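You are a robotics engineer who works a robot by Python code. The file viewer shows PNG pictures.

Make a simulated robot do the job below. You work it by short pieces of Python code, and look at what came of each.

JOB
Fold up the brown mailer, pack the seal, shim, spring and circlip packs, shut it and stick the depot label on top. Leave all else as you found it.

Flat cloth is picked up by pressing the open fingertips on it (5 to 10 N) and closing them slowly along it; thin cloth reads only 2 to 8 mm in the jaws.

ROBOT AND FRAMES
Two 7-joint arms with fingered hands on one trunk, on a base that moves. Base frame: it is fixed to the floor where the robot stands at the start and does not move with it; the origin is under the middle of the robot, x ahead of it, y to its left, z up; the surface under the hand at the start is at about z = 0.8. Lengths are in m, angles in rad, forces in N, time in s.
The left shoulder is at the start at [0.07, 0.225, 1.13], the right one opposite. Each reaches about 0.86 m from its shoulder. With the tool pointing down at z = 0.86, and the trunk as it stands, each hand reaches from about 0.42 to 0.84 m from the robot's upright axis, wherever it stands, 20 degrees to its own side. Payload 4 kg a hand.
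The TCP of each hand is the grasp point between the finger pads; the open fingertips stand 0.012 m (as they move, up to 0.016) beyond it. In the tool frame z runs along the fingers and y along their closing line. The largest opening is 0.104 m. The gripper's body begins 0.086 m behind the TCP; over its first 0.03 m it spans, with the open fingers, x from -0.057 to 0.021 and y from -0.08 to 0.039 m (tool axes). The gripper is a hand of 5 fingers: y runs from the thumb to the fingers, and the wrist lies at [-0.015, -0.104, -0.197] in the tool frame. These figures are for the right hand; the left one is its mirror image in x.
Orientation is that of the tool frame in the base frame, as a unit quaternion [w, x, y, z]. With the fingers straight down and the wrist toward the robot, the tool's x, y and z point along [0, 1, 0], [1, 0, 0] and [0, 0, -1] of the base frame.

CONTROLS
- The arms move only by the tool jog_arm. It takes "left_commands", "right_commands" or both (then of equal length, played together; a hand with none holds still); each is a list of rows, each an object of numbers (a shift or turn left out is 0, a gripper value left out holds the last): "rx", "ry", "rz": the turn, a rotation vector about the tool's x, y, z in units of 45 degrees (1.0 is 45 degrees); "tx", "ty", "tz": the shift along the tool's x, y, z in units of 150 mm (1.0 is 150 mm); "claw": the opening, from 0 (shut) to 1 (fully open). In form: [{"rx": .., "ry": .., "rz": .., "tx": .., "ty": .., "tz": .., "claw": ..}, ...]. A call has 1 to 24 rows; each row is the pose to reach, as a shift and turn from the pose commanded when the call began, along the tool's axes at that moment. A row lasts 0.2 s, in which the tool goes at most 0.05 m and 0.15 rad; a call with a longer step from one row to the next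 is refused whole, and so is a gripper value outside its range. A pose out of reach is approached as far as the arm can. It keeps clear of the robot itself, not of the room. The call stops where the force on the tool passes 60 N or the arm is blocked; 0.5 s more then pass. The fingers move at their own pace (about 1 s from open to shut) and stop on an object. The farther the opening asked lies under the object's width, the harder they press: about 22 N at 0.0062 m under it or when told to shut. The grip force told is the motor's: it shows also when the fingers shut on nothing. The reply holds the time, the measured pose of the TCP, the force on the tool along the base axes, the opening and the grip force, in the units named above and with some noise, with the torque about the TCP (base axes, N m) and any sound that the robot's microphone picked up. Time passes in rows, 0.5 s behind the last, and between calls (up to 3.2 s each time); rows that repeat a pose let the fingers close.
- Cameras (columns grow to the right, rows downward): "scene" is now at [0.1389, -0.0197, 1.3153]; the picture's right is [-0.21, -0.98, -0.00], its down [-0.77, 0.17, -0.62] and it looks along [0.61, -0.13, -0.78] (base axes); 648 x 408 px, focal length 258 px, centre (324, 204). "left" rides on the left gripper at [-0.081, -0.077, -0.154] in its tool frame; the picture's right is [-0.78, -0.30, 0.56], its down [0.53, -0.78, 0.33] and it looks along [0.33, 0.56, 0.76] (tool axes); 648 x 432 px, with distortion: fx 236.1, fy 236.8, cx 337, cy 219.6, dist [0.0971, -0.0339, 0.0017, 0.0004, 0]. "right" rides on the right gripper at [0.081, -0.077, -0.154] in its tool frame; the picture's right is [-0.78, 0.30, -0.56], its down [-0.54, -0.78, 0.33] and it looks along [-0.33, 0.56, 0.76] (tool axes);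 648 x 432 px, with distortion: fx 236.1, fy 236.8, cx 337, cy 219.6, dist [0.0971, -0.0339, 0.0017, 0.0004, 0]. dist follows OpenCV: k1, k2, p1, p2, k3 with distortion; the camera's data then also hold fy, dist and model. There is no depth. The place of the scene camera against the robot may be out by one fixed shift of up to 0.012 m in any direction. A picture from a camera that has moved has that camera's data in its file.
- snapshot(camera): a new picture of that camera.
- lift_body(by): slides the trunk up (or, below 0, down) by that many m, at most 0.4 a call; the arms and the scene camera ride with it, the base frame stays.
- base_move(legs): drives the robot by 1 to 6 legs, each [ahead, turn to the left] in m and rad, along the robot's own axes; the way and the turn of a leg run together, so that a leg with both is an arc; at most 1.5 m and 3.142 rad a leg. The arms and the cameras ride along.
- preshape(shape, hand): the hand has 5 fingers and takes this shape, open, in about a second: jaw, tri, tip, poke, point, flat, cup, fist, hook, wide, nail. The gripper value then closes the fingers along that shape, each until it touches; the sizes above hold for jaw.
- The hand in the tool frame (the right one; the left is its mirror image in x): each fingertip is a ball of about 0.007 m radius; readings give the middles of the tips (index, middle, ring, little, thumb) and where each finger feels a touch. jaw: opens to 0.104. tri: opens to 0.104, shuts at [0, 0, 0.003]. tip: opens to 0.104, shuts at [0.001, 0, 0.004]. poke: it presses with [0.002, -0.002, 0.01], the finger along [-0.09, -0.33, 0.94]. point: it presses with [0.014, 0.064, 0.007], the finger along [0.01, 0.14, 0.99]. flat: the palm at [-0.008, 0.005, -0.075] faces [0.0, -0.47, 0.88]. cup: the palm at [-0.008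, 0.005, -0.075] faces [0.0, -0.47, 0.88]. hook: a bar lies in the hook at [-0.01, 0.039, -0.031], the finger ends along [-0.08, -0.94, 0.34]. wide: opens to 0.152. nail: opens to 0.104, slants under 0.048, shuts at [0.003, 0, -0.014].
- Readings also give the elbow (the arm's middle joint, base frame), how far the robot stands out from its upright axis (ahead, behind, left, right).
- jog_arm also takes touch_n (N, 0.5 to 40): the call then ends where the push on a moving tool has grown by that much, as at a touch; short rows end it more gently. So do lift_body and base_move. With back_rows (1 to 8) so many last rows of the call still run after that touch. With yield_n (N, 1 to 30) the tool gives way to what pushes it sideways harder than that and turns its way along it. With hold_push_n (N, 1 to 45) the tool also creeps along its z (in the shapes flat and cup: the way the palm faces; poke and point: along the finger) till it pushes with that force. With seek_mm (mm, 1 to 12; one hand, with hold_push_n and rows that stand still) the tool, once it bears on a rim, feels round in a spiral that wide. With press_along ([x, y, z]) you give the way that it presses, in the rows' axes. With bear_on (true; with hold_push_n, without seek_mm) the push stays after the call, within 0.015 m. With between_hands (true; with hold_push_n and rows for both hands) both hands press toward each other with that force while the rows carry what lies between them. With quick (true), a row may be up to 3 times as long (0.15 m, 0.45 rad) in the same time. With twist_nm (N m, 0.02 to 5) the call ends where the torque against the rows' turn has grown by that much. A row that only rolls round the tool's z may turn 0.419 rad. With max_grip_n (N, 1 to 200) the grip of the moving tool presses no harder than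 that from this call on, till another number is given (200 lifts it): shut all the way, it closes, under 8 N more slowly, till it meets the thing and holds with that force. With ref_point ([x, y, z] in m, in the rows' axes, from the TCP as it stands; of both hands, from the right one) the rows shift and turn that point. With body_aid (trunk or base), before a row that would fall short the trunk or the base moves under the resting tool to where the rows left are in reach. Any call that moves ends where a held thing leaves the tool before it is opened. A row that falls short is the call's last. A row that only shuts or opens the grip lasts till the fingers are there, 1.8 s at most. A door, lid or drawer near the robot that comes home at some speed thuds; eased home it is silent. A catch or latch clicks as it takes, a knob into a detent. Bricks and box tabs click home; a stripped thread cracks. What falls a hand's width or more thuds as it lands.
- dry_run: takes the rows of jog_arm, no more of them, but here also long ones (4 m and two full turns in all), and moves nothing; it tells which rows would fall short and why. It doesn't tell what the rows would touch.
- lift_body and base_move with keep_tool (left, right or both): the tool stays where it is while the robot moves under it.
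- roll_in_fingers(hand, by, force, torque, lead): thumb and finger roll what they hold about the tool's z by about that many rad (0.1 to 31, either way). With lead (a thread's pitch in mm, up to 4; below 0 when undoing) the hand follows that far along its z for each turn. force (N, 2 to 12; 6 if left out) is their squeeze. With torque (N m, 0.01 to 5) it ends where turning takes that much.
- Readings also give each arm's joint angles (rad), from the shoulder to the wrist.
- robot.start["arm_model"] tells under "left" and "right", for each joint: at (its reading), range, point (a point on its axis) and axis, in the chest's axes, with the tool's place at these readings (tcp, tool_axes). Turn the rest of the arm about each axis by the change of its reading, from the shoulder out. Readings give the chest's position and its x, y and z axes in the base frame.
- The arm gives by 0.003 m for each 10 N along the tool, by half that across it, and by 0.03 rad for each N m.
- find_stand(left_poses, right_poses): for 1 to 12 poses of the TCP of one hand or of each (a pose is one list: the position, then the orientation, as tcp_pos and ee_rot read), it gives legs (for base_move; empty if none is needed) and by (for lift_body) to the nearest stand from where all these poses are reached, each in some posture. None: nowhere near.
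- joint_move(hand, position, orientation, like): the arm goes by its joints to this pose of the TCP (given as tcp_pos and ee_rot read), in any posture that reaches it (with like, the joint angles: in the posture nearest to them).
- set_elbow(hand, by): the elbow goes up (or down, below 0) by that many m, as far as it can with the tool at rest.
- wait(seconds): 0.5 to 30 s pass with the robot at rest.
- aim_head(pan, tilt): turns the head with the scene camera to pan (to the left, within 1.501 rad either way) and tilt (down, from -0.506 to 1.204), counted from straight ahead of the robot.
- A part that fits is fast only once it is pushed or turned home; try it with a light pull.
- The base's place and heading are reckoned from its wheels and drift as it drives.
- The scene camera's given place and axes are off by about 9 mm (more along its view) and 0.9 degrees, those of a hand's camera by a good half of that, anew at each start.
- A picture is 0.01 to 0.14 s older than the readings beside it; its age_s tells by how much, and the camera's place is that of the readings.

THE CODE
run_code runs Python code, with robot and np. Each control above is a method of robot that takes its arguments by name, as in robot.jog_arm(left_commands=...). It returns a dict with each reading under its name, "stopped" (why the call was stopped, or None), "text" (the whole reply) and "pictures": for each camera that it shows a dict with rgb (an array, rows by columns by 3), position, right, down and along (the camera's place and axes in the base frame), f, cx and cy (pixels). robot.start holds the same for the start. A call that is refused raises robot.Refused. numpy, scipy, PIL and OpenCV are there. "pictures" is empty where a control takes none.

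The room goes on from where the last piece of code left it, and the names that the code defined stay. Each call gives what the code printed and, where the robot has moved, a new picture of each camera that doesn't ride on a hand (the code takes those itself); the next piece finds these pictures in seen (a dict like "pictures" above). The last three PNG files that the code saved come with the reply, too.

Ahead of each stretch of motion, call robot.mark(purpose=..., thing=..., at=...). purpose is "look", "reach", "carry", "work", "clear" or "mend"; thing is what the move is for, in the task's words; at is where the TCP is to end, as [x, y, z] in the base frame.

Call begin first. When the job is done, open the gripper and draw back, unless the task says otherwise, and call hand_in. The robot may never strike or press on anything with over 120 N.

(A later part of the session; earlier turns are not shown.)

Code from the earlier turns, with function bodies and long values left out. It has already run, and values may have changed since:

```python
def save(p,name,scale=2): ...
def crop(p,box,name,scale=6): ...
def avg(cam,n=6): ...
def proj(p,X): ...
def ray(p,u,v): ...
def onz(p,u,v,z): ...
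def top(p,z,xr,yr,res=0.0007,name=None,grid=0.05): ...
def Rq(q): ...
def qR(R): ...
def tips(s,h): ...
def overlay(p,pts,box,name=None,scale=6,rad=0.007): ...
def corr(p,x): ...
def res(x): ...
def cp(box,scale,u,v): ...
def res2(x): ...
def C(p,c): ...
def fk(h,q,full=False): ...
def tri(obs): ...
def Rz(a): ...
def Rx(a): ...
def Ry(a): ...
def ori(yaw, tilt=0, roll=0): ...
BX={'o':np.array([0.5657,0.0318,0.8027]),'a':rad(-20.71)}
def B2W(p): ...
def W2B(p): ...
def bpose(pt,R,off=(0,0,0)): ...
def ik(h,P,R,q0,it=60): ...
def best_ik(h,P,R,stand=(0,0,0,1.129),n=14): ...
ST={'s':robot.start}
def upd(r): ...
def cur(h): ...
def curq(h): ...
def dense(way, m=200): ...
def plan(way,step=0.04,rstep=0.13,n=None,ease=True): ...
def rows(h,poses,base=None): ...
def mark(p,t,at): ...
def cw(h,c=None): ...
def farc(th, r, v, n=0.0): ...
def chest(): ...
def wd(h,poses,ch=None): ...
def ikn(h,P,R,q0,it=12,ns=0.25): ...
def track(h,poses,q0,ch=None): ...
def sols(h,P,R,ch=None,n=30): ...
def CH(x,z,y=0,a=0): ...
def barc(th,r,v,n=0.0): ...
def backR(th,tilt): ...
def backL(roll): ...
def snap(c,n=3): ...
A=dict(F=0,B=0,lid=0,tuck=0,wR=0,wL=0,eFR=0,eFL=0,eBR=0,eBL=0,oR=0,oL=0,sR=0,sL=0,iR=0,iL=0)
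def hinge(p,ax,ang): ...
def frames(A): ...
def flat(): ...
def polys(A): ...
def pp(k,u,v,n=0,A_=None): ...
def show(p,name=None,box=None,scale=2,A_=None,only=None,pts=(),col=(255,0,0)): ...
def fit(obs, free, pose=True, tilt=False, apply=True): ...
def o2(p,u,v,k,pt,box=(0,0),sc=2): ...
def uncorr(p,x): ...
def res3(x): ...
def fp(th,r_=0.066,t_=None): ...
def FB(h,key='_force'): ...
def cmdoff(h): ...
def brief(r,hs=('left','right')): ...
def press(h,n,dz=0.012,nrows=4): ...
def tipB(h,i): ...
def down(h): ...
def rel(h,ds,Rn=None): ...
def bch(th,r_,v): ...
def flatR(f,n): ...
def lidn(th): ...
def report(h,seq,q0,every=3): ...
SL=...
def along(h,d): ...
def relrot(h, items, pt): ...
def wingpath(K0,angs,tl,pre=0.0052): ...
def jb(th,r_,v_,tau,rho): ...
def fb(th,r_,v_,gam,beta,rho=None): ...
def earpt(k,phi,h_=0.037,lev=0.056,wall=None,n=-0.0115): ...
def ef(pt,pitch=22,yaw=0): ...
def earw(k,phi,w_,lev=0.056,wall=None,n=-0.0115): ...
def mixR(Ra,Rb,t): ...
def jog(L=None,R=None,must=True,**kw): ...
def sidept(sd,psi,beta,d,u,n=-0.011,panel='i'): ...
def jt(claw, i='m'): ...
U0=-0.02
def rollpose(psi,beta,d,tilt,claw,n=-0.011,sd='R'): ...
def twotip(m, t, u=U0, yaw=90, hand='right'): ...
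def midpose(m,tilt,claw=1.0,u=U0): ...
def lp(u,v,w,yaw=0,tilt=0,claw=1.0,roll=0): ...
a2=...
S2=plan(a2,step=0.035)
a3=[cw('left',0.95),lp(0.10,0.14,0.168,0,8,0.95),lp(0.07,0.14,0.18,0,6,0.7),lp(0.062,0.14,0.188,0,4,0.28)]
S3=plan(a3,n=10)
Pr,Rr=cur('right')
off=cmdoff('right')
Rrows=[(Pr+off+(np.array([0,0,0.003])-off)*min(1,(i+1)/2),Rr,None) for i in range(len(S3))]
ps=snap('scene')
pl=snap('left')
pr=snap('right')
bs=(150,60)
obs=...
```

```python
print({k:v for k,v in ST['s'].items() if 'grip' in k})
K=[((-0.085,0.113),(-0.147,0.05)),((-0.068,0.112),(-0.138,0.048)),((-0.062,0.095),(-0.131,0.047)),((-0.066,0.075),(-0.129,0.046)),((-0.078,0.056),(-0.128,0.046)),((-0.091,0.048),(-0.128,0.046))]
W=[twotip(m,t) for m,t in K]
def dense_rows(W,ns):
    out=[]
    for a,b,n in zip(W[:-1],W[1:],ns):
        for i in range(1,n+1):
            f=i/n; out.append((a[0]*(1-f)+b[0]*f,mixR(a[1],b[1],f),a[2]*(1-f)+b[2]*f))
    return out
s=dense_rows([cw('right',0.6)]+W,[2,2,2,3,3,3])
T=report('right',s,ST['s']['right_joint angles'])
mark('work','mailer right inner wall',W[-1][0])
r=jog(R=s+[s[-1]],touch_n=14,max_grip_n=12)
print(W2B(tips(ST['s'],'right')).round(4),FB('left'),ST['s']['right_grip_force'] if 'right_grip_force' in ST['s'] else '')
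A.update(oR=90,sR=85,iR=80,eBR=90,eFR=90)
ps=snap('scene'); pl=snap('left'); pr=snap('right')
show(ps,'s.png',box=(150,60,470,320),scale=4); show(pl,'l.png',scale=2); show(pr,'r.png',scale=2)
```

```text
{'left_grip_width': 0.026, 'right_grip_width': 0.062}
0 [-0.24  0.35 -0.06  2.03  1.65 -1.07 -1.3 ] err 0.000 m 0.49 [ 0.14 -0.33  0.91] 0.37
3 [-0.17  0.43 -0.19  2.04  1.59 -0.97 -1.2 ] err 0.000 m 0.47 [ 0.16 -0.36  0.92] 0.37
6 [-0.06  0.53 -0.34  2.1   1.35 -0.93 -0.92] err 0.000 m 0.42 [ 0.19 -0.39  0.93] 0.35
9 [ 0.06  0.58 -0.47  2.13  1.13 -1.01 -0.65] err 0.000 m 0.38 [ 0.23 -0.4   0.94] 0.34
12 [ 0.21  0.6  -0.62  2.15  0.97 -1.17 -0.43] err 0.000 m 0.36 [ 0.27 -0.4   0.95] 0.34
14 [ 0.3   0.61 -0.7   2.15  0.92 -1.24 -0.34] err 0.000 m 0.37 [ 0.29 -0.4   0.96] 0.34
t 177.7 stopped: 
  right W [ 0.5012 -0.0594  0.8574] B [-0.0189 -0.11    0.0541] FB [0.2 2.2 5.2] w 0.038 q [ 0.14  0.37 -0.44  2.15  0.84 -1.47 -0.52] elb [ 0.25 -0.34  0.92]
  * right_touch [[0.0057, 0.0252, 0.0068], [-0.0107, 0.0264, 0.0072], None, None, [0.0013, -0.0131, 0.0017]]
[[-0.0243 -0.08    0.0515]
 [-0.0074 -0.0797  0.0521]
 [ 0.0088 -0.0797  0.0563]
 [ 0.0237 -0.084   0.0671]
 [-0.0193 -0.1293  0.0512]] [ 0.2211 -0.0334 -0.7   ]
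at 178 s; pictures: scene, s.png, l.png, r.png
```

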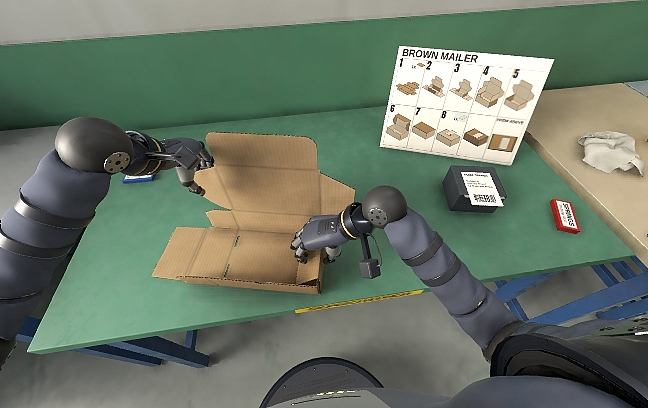

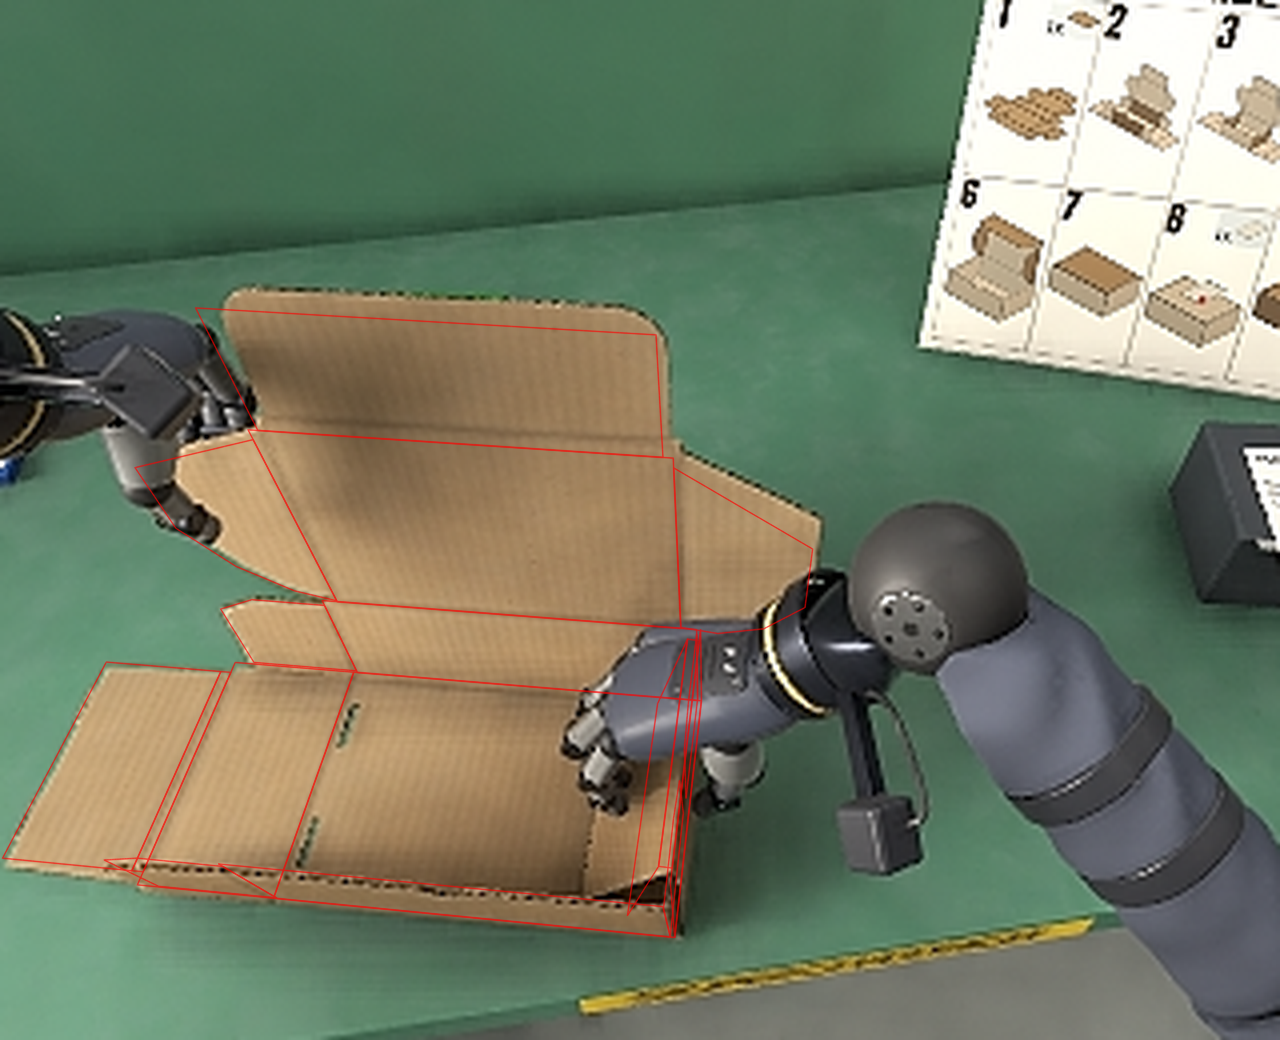

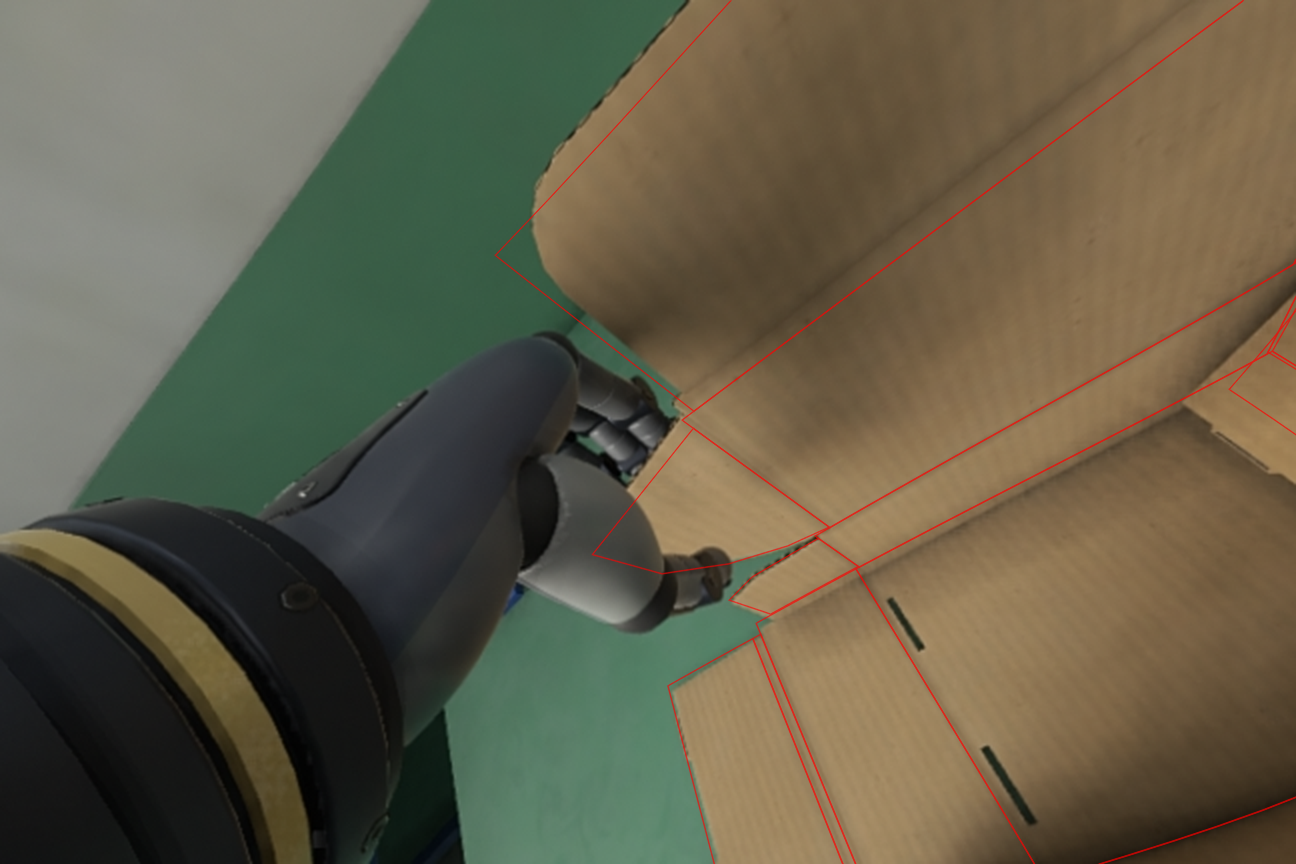

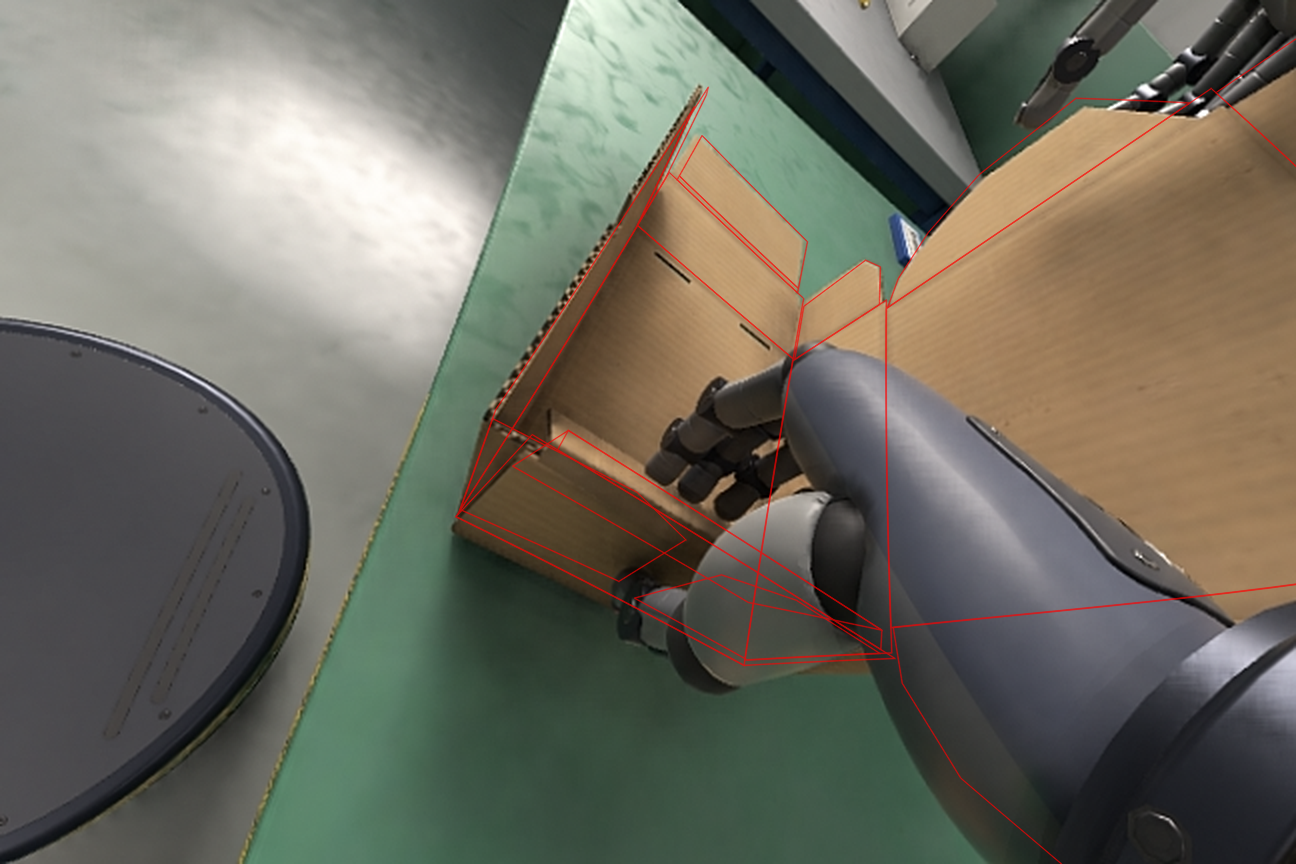

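```python
P,R=bpose((U0,-0.1165,0.051),ori(90,-2))
Pr,Rr=cur('right'); off=cmdoff('right'); print(off)
s=dense_rows([(Pr+off,Rr,0.2),(P,R,0.0)],[4])
mark('work','mailer right inner wall',P)
r=jog(R=s+[s[-1]]*4,max_grip_n=25)
print(r['text'][:1500])
print(W2B(tips(ST['s'],'right')).round(4),FB('left'))
A.update(oR=90,sR=90,iR=90)
ps=snap('scene'); pl=snap('left'); pr=snap('right')
show(ps,'s.png',box=(220,180,380,310),scale=8,only=[]); show(pl,'l.png',scale=2); show(pr,'r.png',box=(200,150,400,330),scale=5,only=[])
```

```text
[-0.0023 -0.     -0.0022]
t 179.4 stopped: 
  right W [ 0.4993 -0.0621  0.8572] B [-0.0199 -0.1132  0.0539] FB [-1.2  2.3  8. ] w 0.0381 q [ 0.18  0.35 -0.48  2.14  0.78 -1.57 -0.48] elb [ 0.26 -0.33  0.92]
  * left_mean force [-0.23, -0.32, -0.09]
  * right_mean force [-0.63, 3.02, 8.97]
  * right_touch [[0.0061, 0.0247, 0.0071], [-0.0132, 0.0284, 0.01], [-0.0266, 0.0229, 0.0041], None, [0.0016, -0.0127, 0.0019]]
t: 179.4
left_tcp_pos: [0.6596, 0.1471, 0.9932]
left_ee_rot: [0.026, 0.823, 0.568, 0.018]
left_force: [0.5, 0.7, 0.5]
left_mean force: [-0.23, -0.32, -0.09]
left_torque: [-0.03, -0.02, 0.0]
left_grip_width: 0.0271
left_grasp_force: 0.1
left_shape: jaw
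left_fingertips: [[-0.0052, 0.0223, 0.0038], [0.0119, 0.0209, 0.0043], [0.0277, 0.0221, -0.0001], [0.0426, 0.0236, -0.0118], [0.0, -0.0225, 0.0027]]
left_joint angles: [0.742, 0.644, -0.644, 2.049, 0.714, -1.503, 0.506]
left_elbow: [0.3887, 0.4117, 1.0315]
right_tcp_pos: [0.4993, -0.0621, 0.8572]
right_ee_rot: [-0.003, 0.155, 0.988, -0.014]
right_force: [-0.4, 2.5, 8.0]
right_mean force: [-0.63, 3.02, 8.97]
right_torque: [0.27, -0.06, 0.05]
right_grip_width: 0.0381
right_grasp_force: 4.8
right_shape: jaw
right_fingertips: [[0.0055, 0.0298, 0.0044], [-0.0114, 0.0302, 0.0038], [-0.0274, 0.0284, -0.0001], [-0.0425, 0.0269, -0.0116], [0.0003, -0.0194, 0.0017]]
right_touch: [[0.0061, 0.0247, 0.0071], [-0.0132, 0.0284, 0.01], [-0.0266, 0.0229, 0.0041], -, [0.0016, -0.0127, 0.0019]]
right_joint angles: [0.183, 0.353, -0.476, 2.145, 0.784, -1.566, -0.483]
right_elbow: [0.2621, -0.3338, 0.916]
right joints allow a turn about the tool's z of: [1.571, -3.491]
trunk travel left (down, up): [-0.715, 0.225]
robot x, y, heading: [0.1216, -0.0002, -0.002]
stands out: [0.6, 0.27, 0.492, 0.402]
chest position: [0.1217, 0.0004, 1.2197]
chest axes: [[1.0, -0.0016, 0.0006], [0.0016, 1.0, -0.0005], [-0.0006, 0.0005, 1.0]]
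head pan, tilt: [-0.216, 0.9
[[-0.0255 -0.0835  0.0487]
 [-0.0086 -0.0831  0.0492]
 [ 0.0074 -0.0847  0.0531]
 [ 0.0225 -0.0858  0.0647]
 [-0.0202 -0.1326  0.0528]] [0.2595 0.8202 0.5   ]
at 179 s; pictures: scene, s.png, l.png, r.png
```

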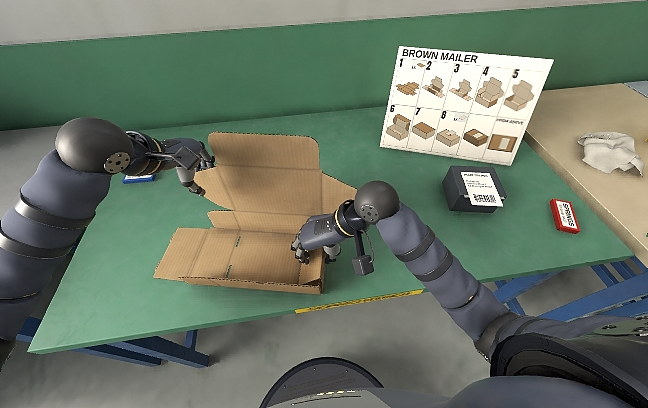

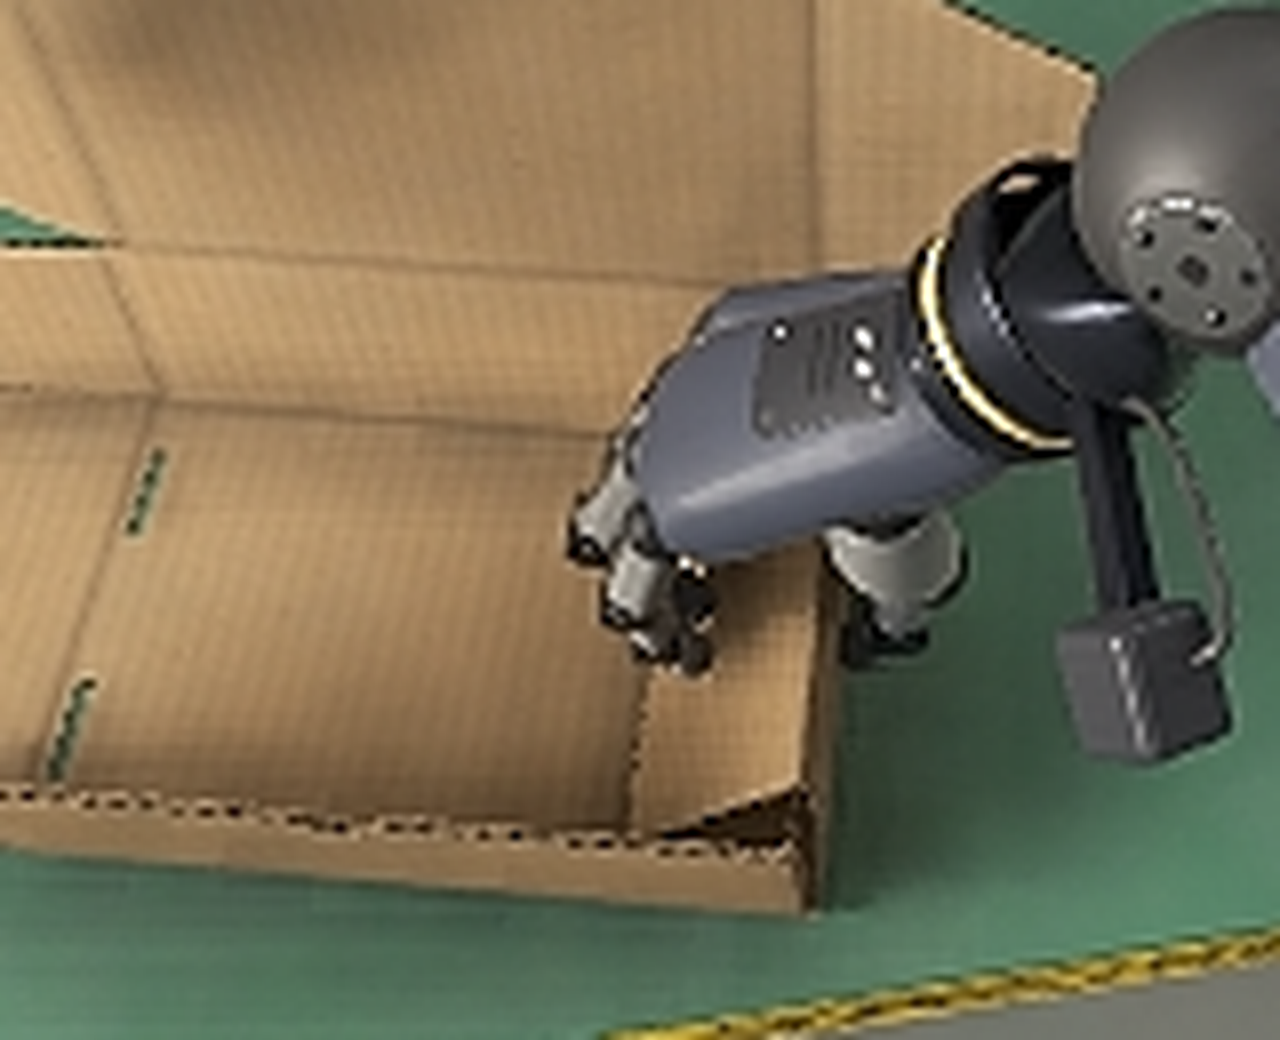

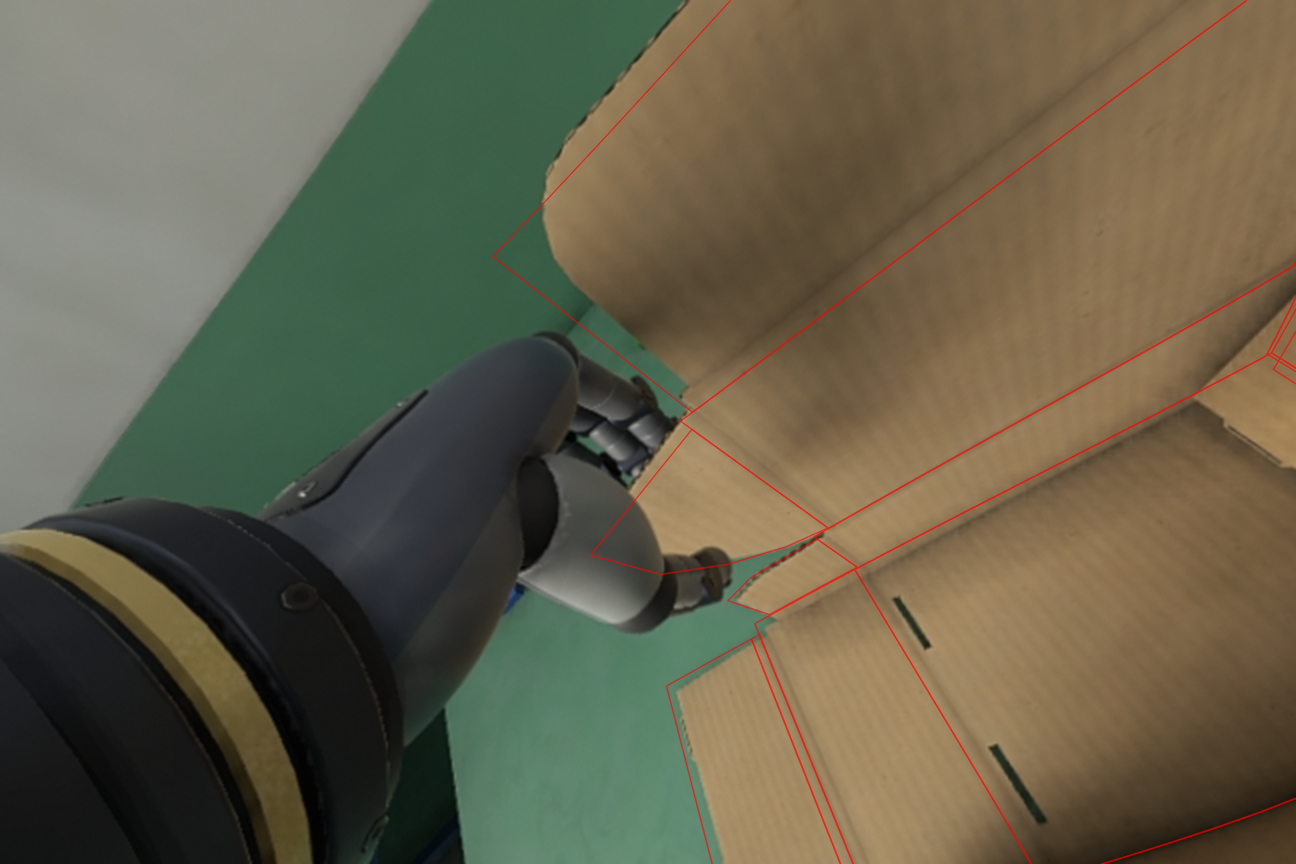

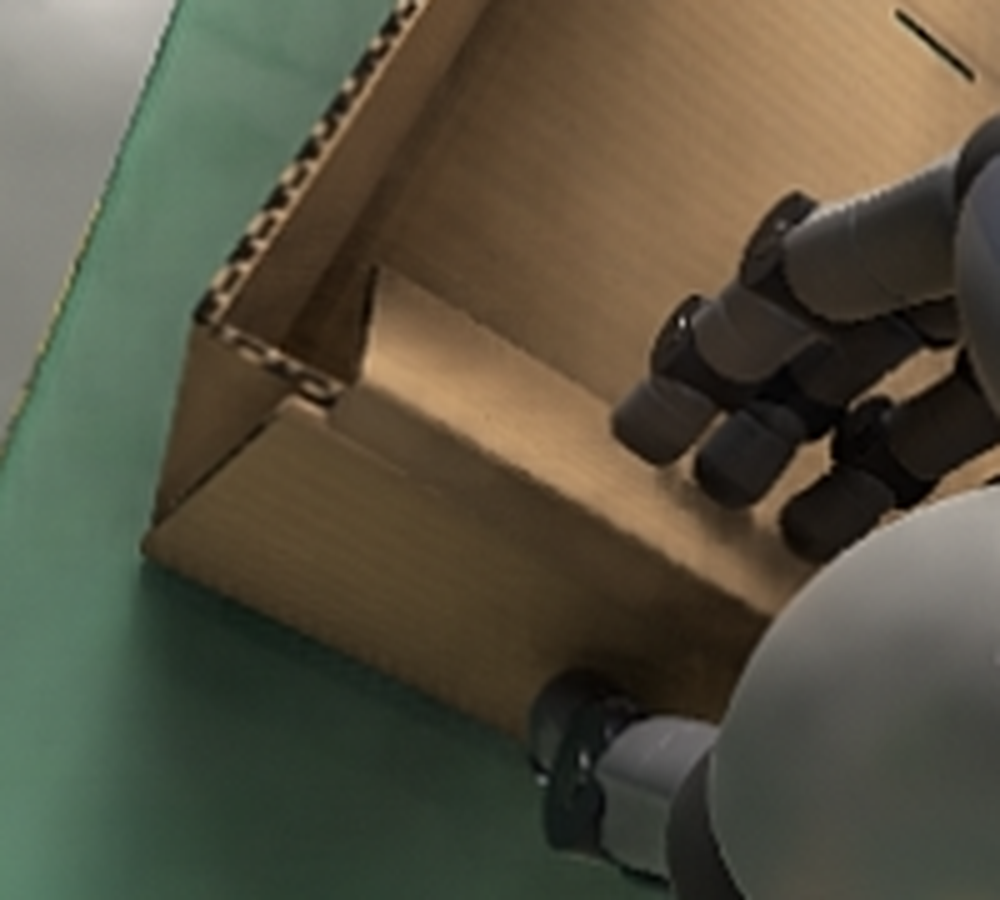

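```python
obs=[o2(pl,896,598,'base',(0.056,0.1117)),o2(pl,928,647,'base',(0.025,0.1117)),o2(pl,994,745,'base',(-0.025,0.1117)),o2(pl,1043,822,'base',(-0.056,0.1117)),o2(pl,678,692,'iL',(0.069,0.289)),
 o2(pr,150,540,'base',(-0.079,-0.119),(200,150),5),o2(pr,897,12,'base',(-0.056,0.1117),(200,150),5),o2(pr,973,78,'base',(-0.025,0.1117),(200,150),5),
 o2(pr,378,262,'iR',(-0.069,-0.289,-0.003),(200,150),5),o2(pr,362,378,'iR',(-0.069,-0.208,-0.002),(200,150),5),o2(pr,290,398,'oR',(-0.075,-0.201,-0.002),(200,150),5),o2(pl,1196,400,'iR',(0.069,-0.289,-0.003)),o2(pr,200,312,'F',(-0.159,-0.1155,-0.0015),(200,150),5),o2(pl,824,534,'B',(0.154,0.1155))]
A.update(sR=40,iR=105)
x=fit(obs,['B','F','oR','sR','iR'])
print(W2B(tips(ST['s'],'right')).round(4))
show(pr,'r.png',box=(200,150,400,330),scale=5)
```

```text
shift [-0.0044 -0.006  -0.    ] yaw,pitch,roll [ 0.6 -0.  -0. ] {'B': np.float64(86.3), 'F': np.float64(83.7), 'oR': np.float64(88.3), 'sR': np.float64(63.0), 'iR': np.float64(83.0)} res [ -0.8  -0.7  -0.5  -0.1  -1.1   0.6  -1.2  -0.1  -1.6  -0.3  -6.1  -0.1 -43.  -38.2 -40.7 -35.9   0.5   0.1   6.8  -0.9  -0.2   6.8   0.6   0.8
  -0.5   1.5   1.   -0.5]
[[-0.024  -0.0762  0.0487]
 [-0.007  -0.076   0.0492]
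 [ 0.0089 -0.0778  0.0531]
 [ 0.0241 -0.0791  0.0647]
 [-0.0192 -0.1254  0.0528]]
at 179 s; pictures: r.png
```

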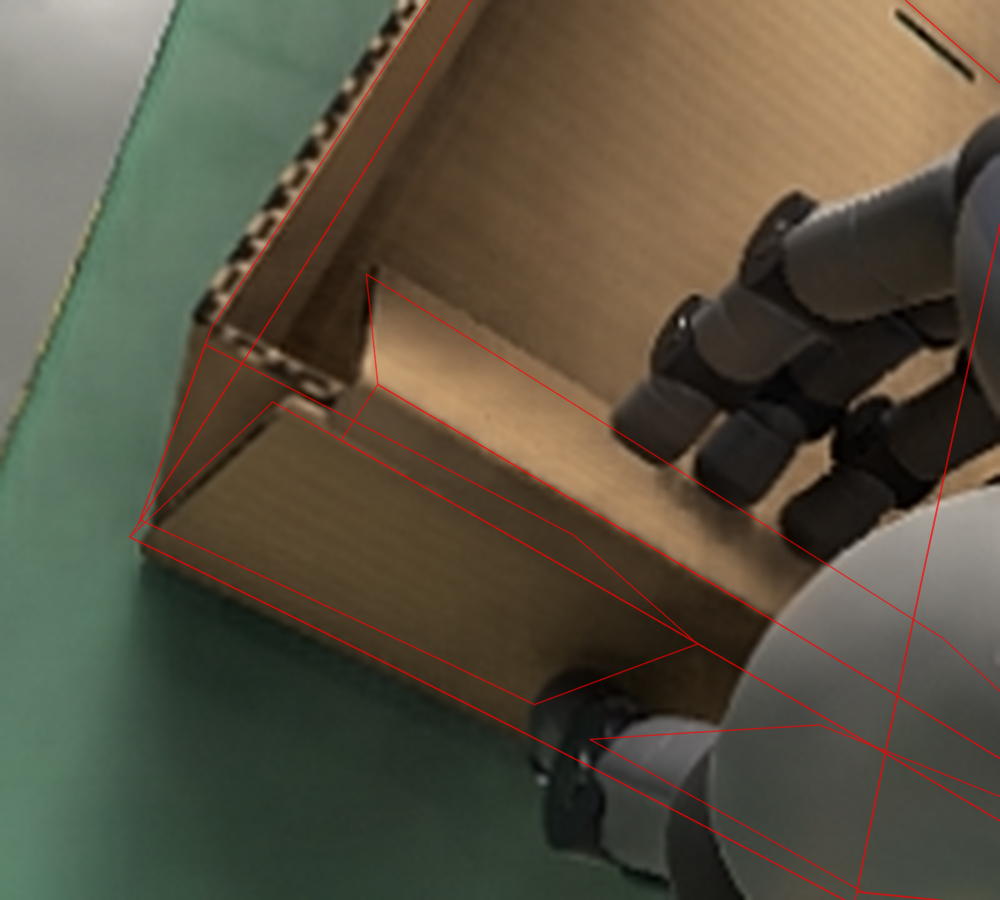

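```python
obs[6]=o2(pr,897,12,'base',(0.025,0.1117),(200,150),5); obs[7]=o2(pr,973,78,'base',(0.056,0.1117),(200,150),5)
x=fit(obs,['B','F','oR','sR','iR'])
tp=W2B(tips(ST['s'],'right')); print(tp.round(4))
vt=tp[4,1]
Pr,Rr=cur('right'); off=cmdoff('right')
w1=twotip((vt+0.058,0.057),(vt-0.001,0.041)); w2=twotip((vt+0.026,0.049),(vt,0.044)); w2=(w2[0],w2[1],0.0)
s=dense_rows([(Pr+off,Rr,0.46),(w1[0],w1[1],0.46)],[3])
s2=dense_rows([(w1[0],w1[1],0.3),w2],[4])
mark('work','mailer right inner wall',w2[0])
r=jog(R=s+s2+[s2[-1]]*4,max_grip_n=200,must=False)
print(ST['s']['right_grasp_force'])
print(W2B(tips(ST['s'],'right')).round(4),FB('left'))
A.update(oR=90,sR=90,iR=90)
ps=snap('scene'); pl=snap('left'); pr=snap('right')
show(ps,'s.png',box=(220,180,380,310),scale=8,only=[]); show(pl,'l.png',scale=2); show(pr,'r.png',box=(200,150,400,330),scale=5,only=[])
```

```text
shift [-0.0002  0.0001 -0.    ] yaw,pitch,roll [ 0.1 -0.  -0. ] {'B': np.float64(86.1), 'F': np.float64(83.8), 'oR': np.float64(88.4), 'sR': np.float64(58.3), 'iR': np.float64(87.6)} res [-0.7 -0.4 -0.3  0.2 -0.9  0.9 -0.9  0.3 -1.6  0.1 -6.3 -0.2  0.2 -0.1 -0.1 -0.4  0.5 -0.1  6.8 -1.1 -0.3  6.5  0.8  0.6 -0.5  1.6  0.9 -0.4]
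[[-0.0238 -0.0762  0.0487]
 [-0.0069 -0.076   0.0492]
 [ 0.0091 -0.0778  0.0531]
 [ 0.0242 -0.0791  0.0647]
 [-0.0191 -0.1254  0.0528]]
t 182.5 stopped: 
  right W [ 0.4953 -0.0678  0.8532] B [-0.0207 -0.1126  0.0499] FB [ 0.3 -0.1 -0.2] w 0.032 q [ 0.03  0.42 -0.35  2.16  0.96 -1.34 -0.65] elb [ 0.22 -0.35  0.92]
  * left_mean force [0.2, -0.45, 0.21]
  * right_mean force [-0.11, -0.12, -0.1]
  * right_touch [[0.005, 0.0225, 0.0044], [-0.011, 0.0226, 0.0054], [-0.0267, 0.0192, 0.0025], None, [-0.0007, -0.0125, 0.0033]]
22.6
[[-0.0257 -0.0859  0.0505]
 [-0.0104 -0.086   0.0513]
 [ 0.0063 -0.0872  0.0545]
 [ 0.0218 -0.0907  0.0668]
 [-0.0199 -0.1288  0.0449]] [ 0.227   0.2802 -0.4   ]
at 182 s; pictures: scene, s.png, l.png, r.png
```

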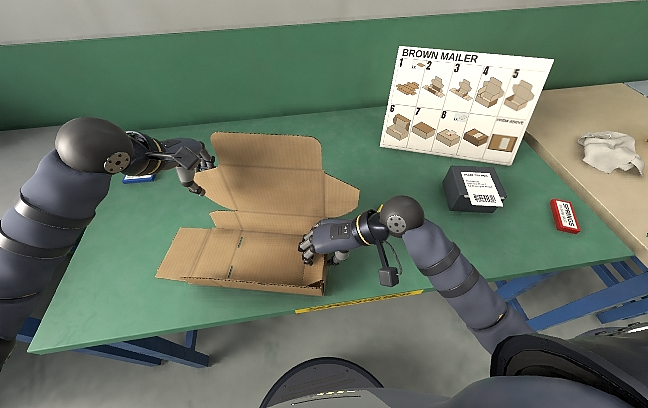

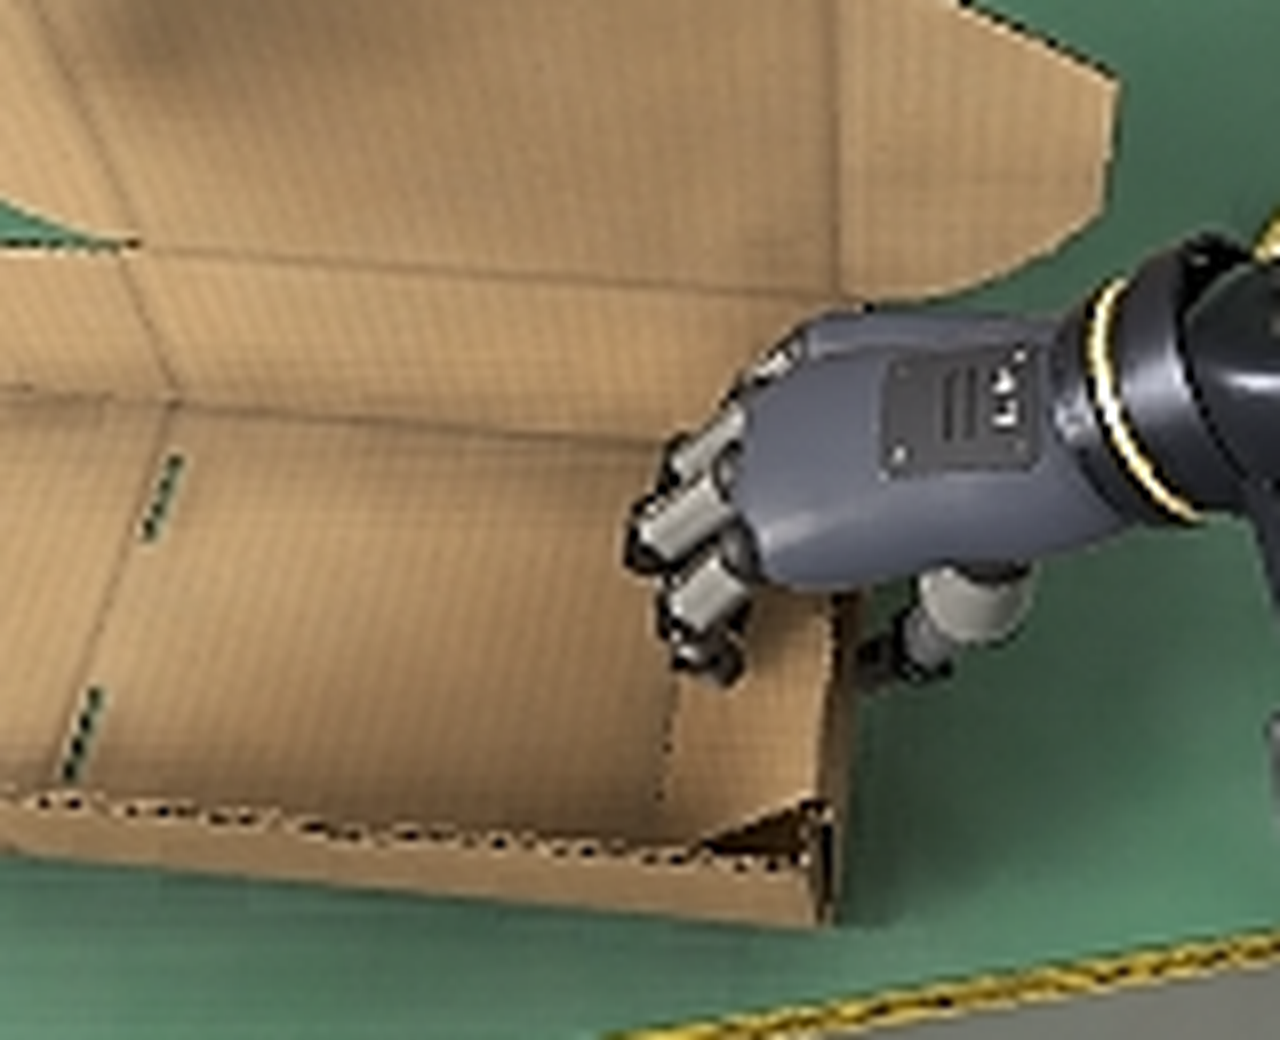

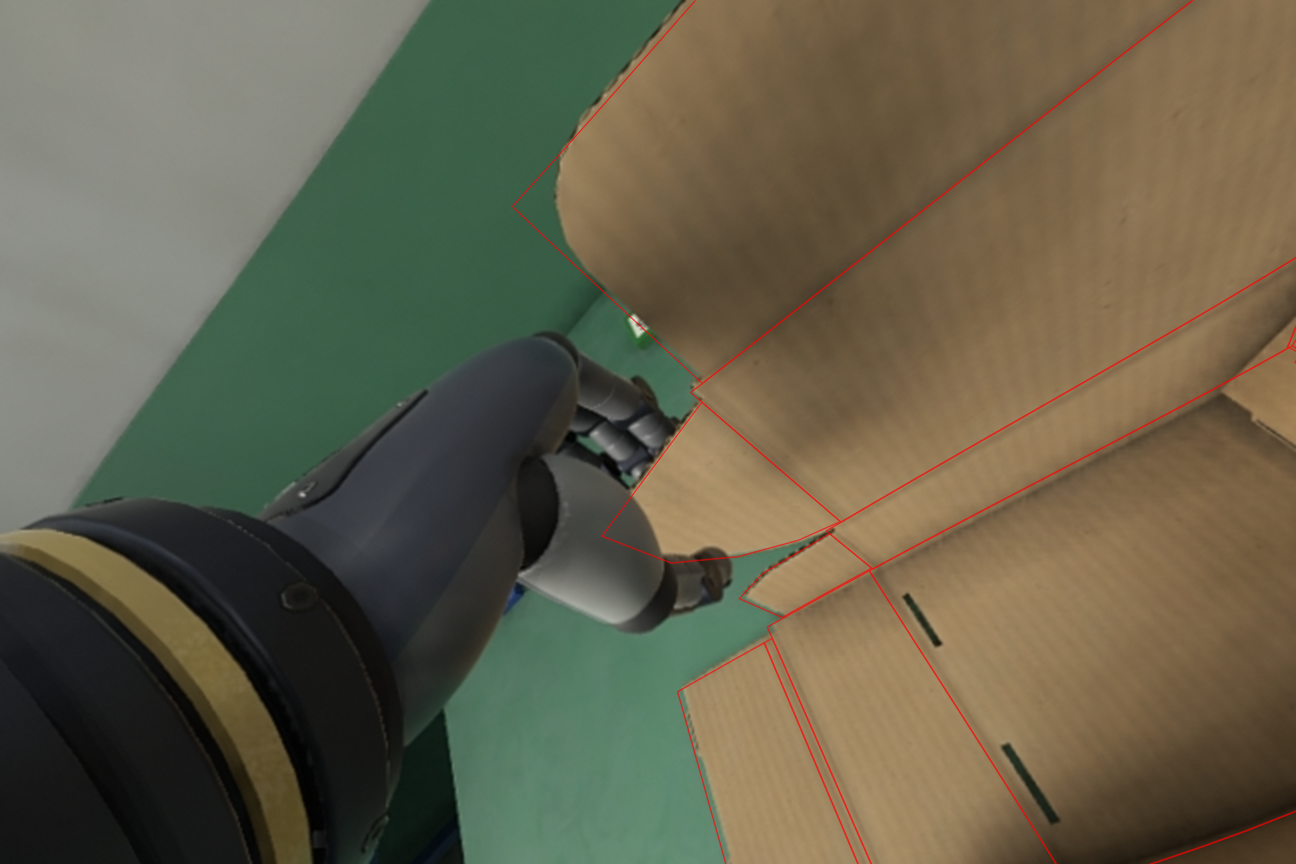

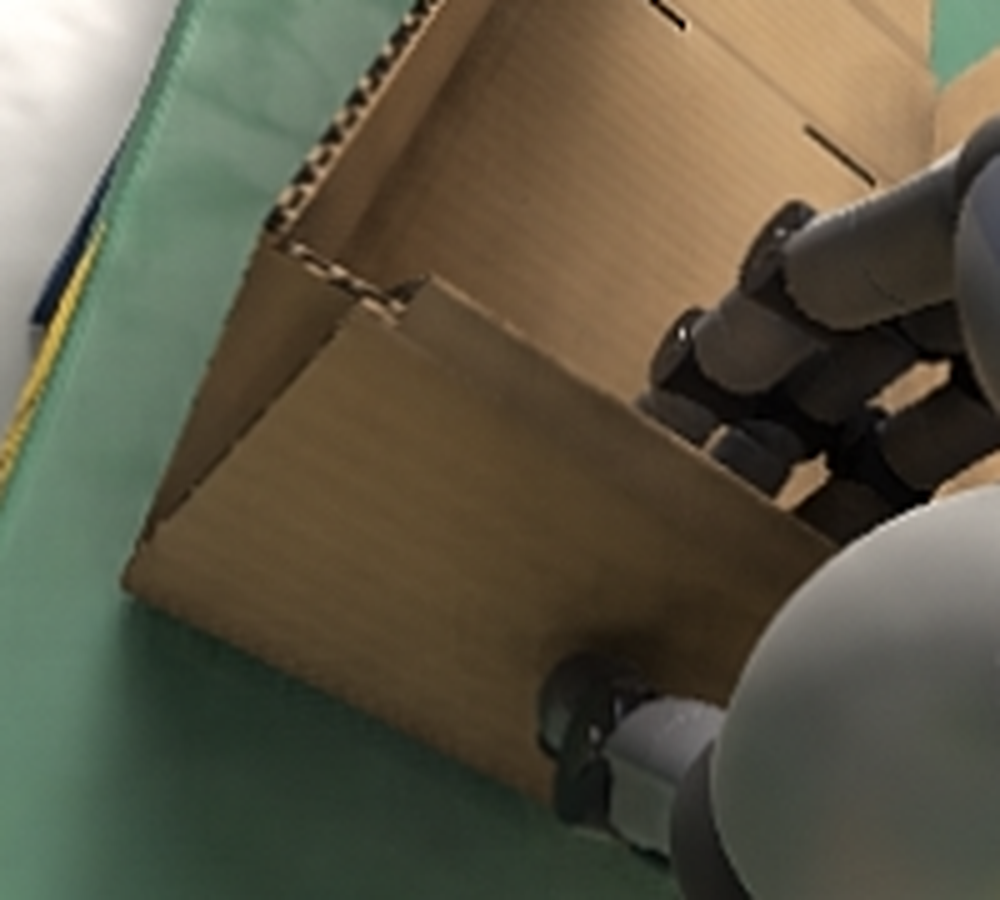

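```python
ps=snap('scene',6); pl=snap('left',6); pr=snap('right',6)
show(ps,'s.png',box=(285,250,345,305),scale=16,only=[]); show(pl,'l.png',box=(560,130,648,240),scale=9,only=[]); show(pr,'r.png',box=(240,180,320,240),scale=14,only=[])
print(W2B(pr['position']),W2B(pl['position']),W2B(ps['position']))
```

```text
[-0.0926 -0.2075  0.1847] [-0.0207  0.0725  0.343 ] [-0.2676 -0.1456  0.5913]
at 182 s; pictures: s.png, l.png, r.png
```

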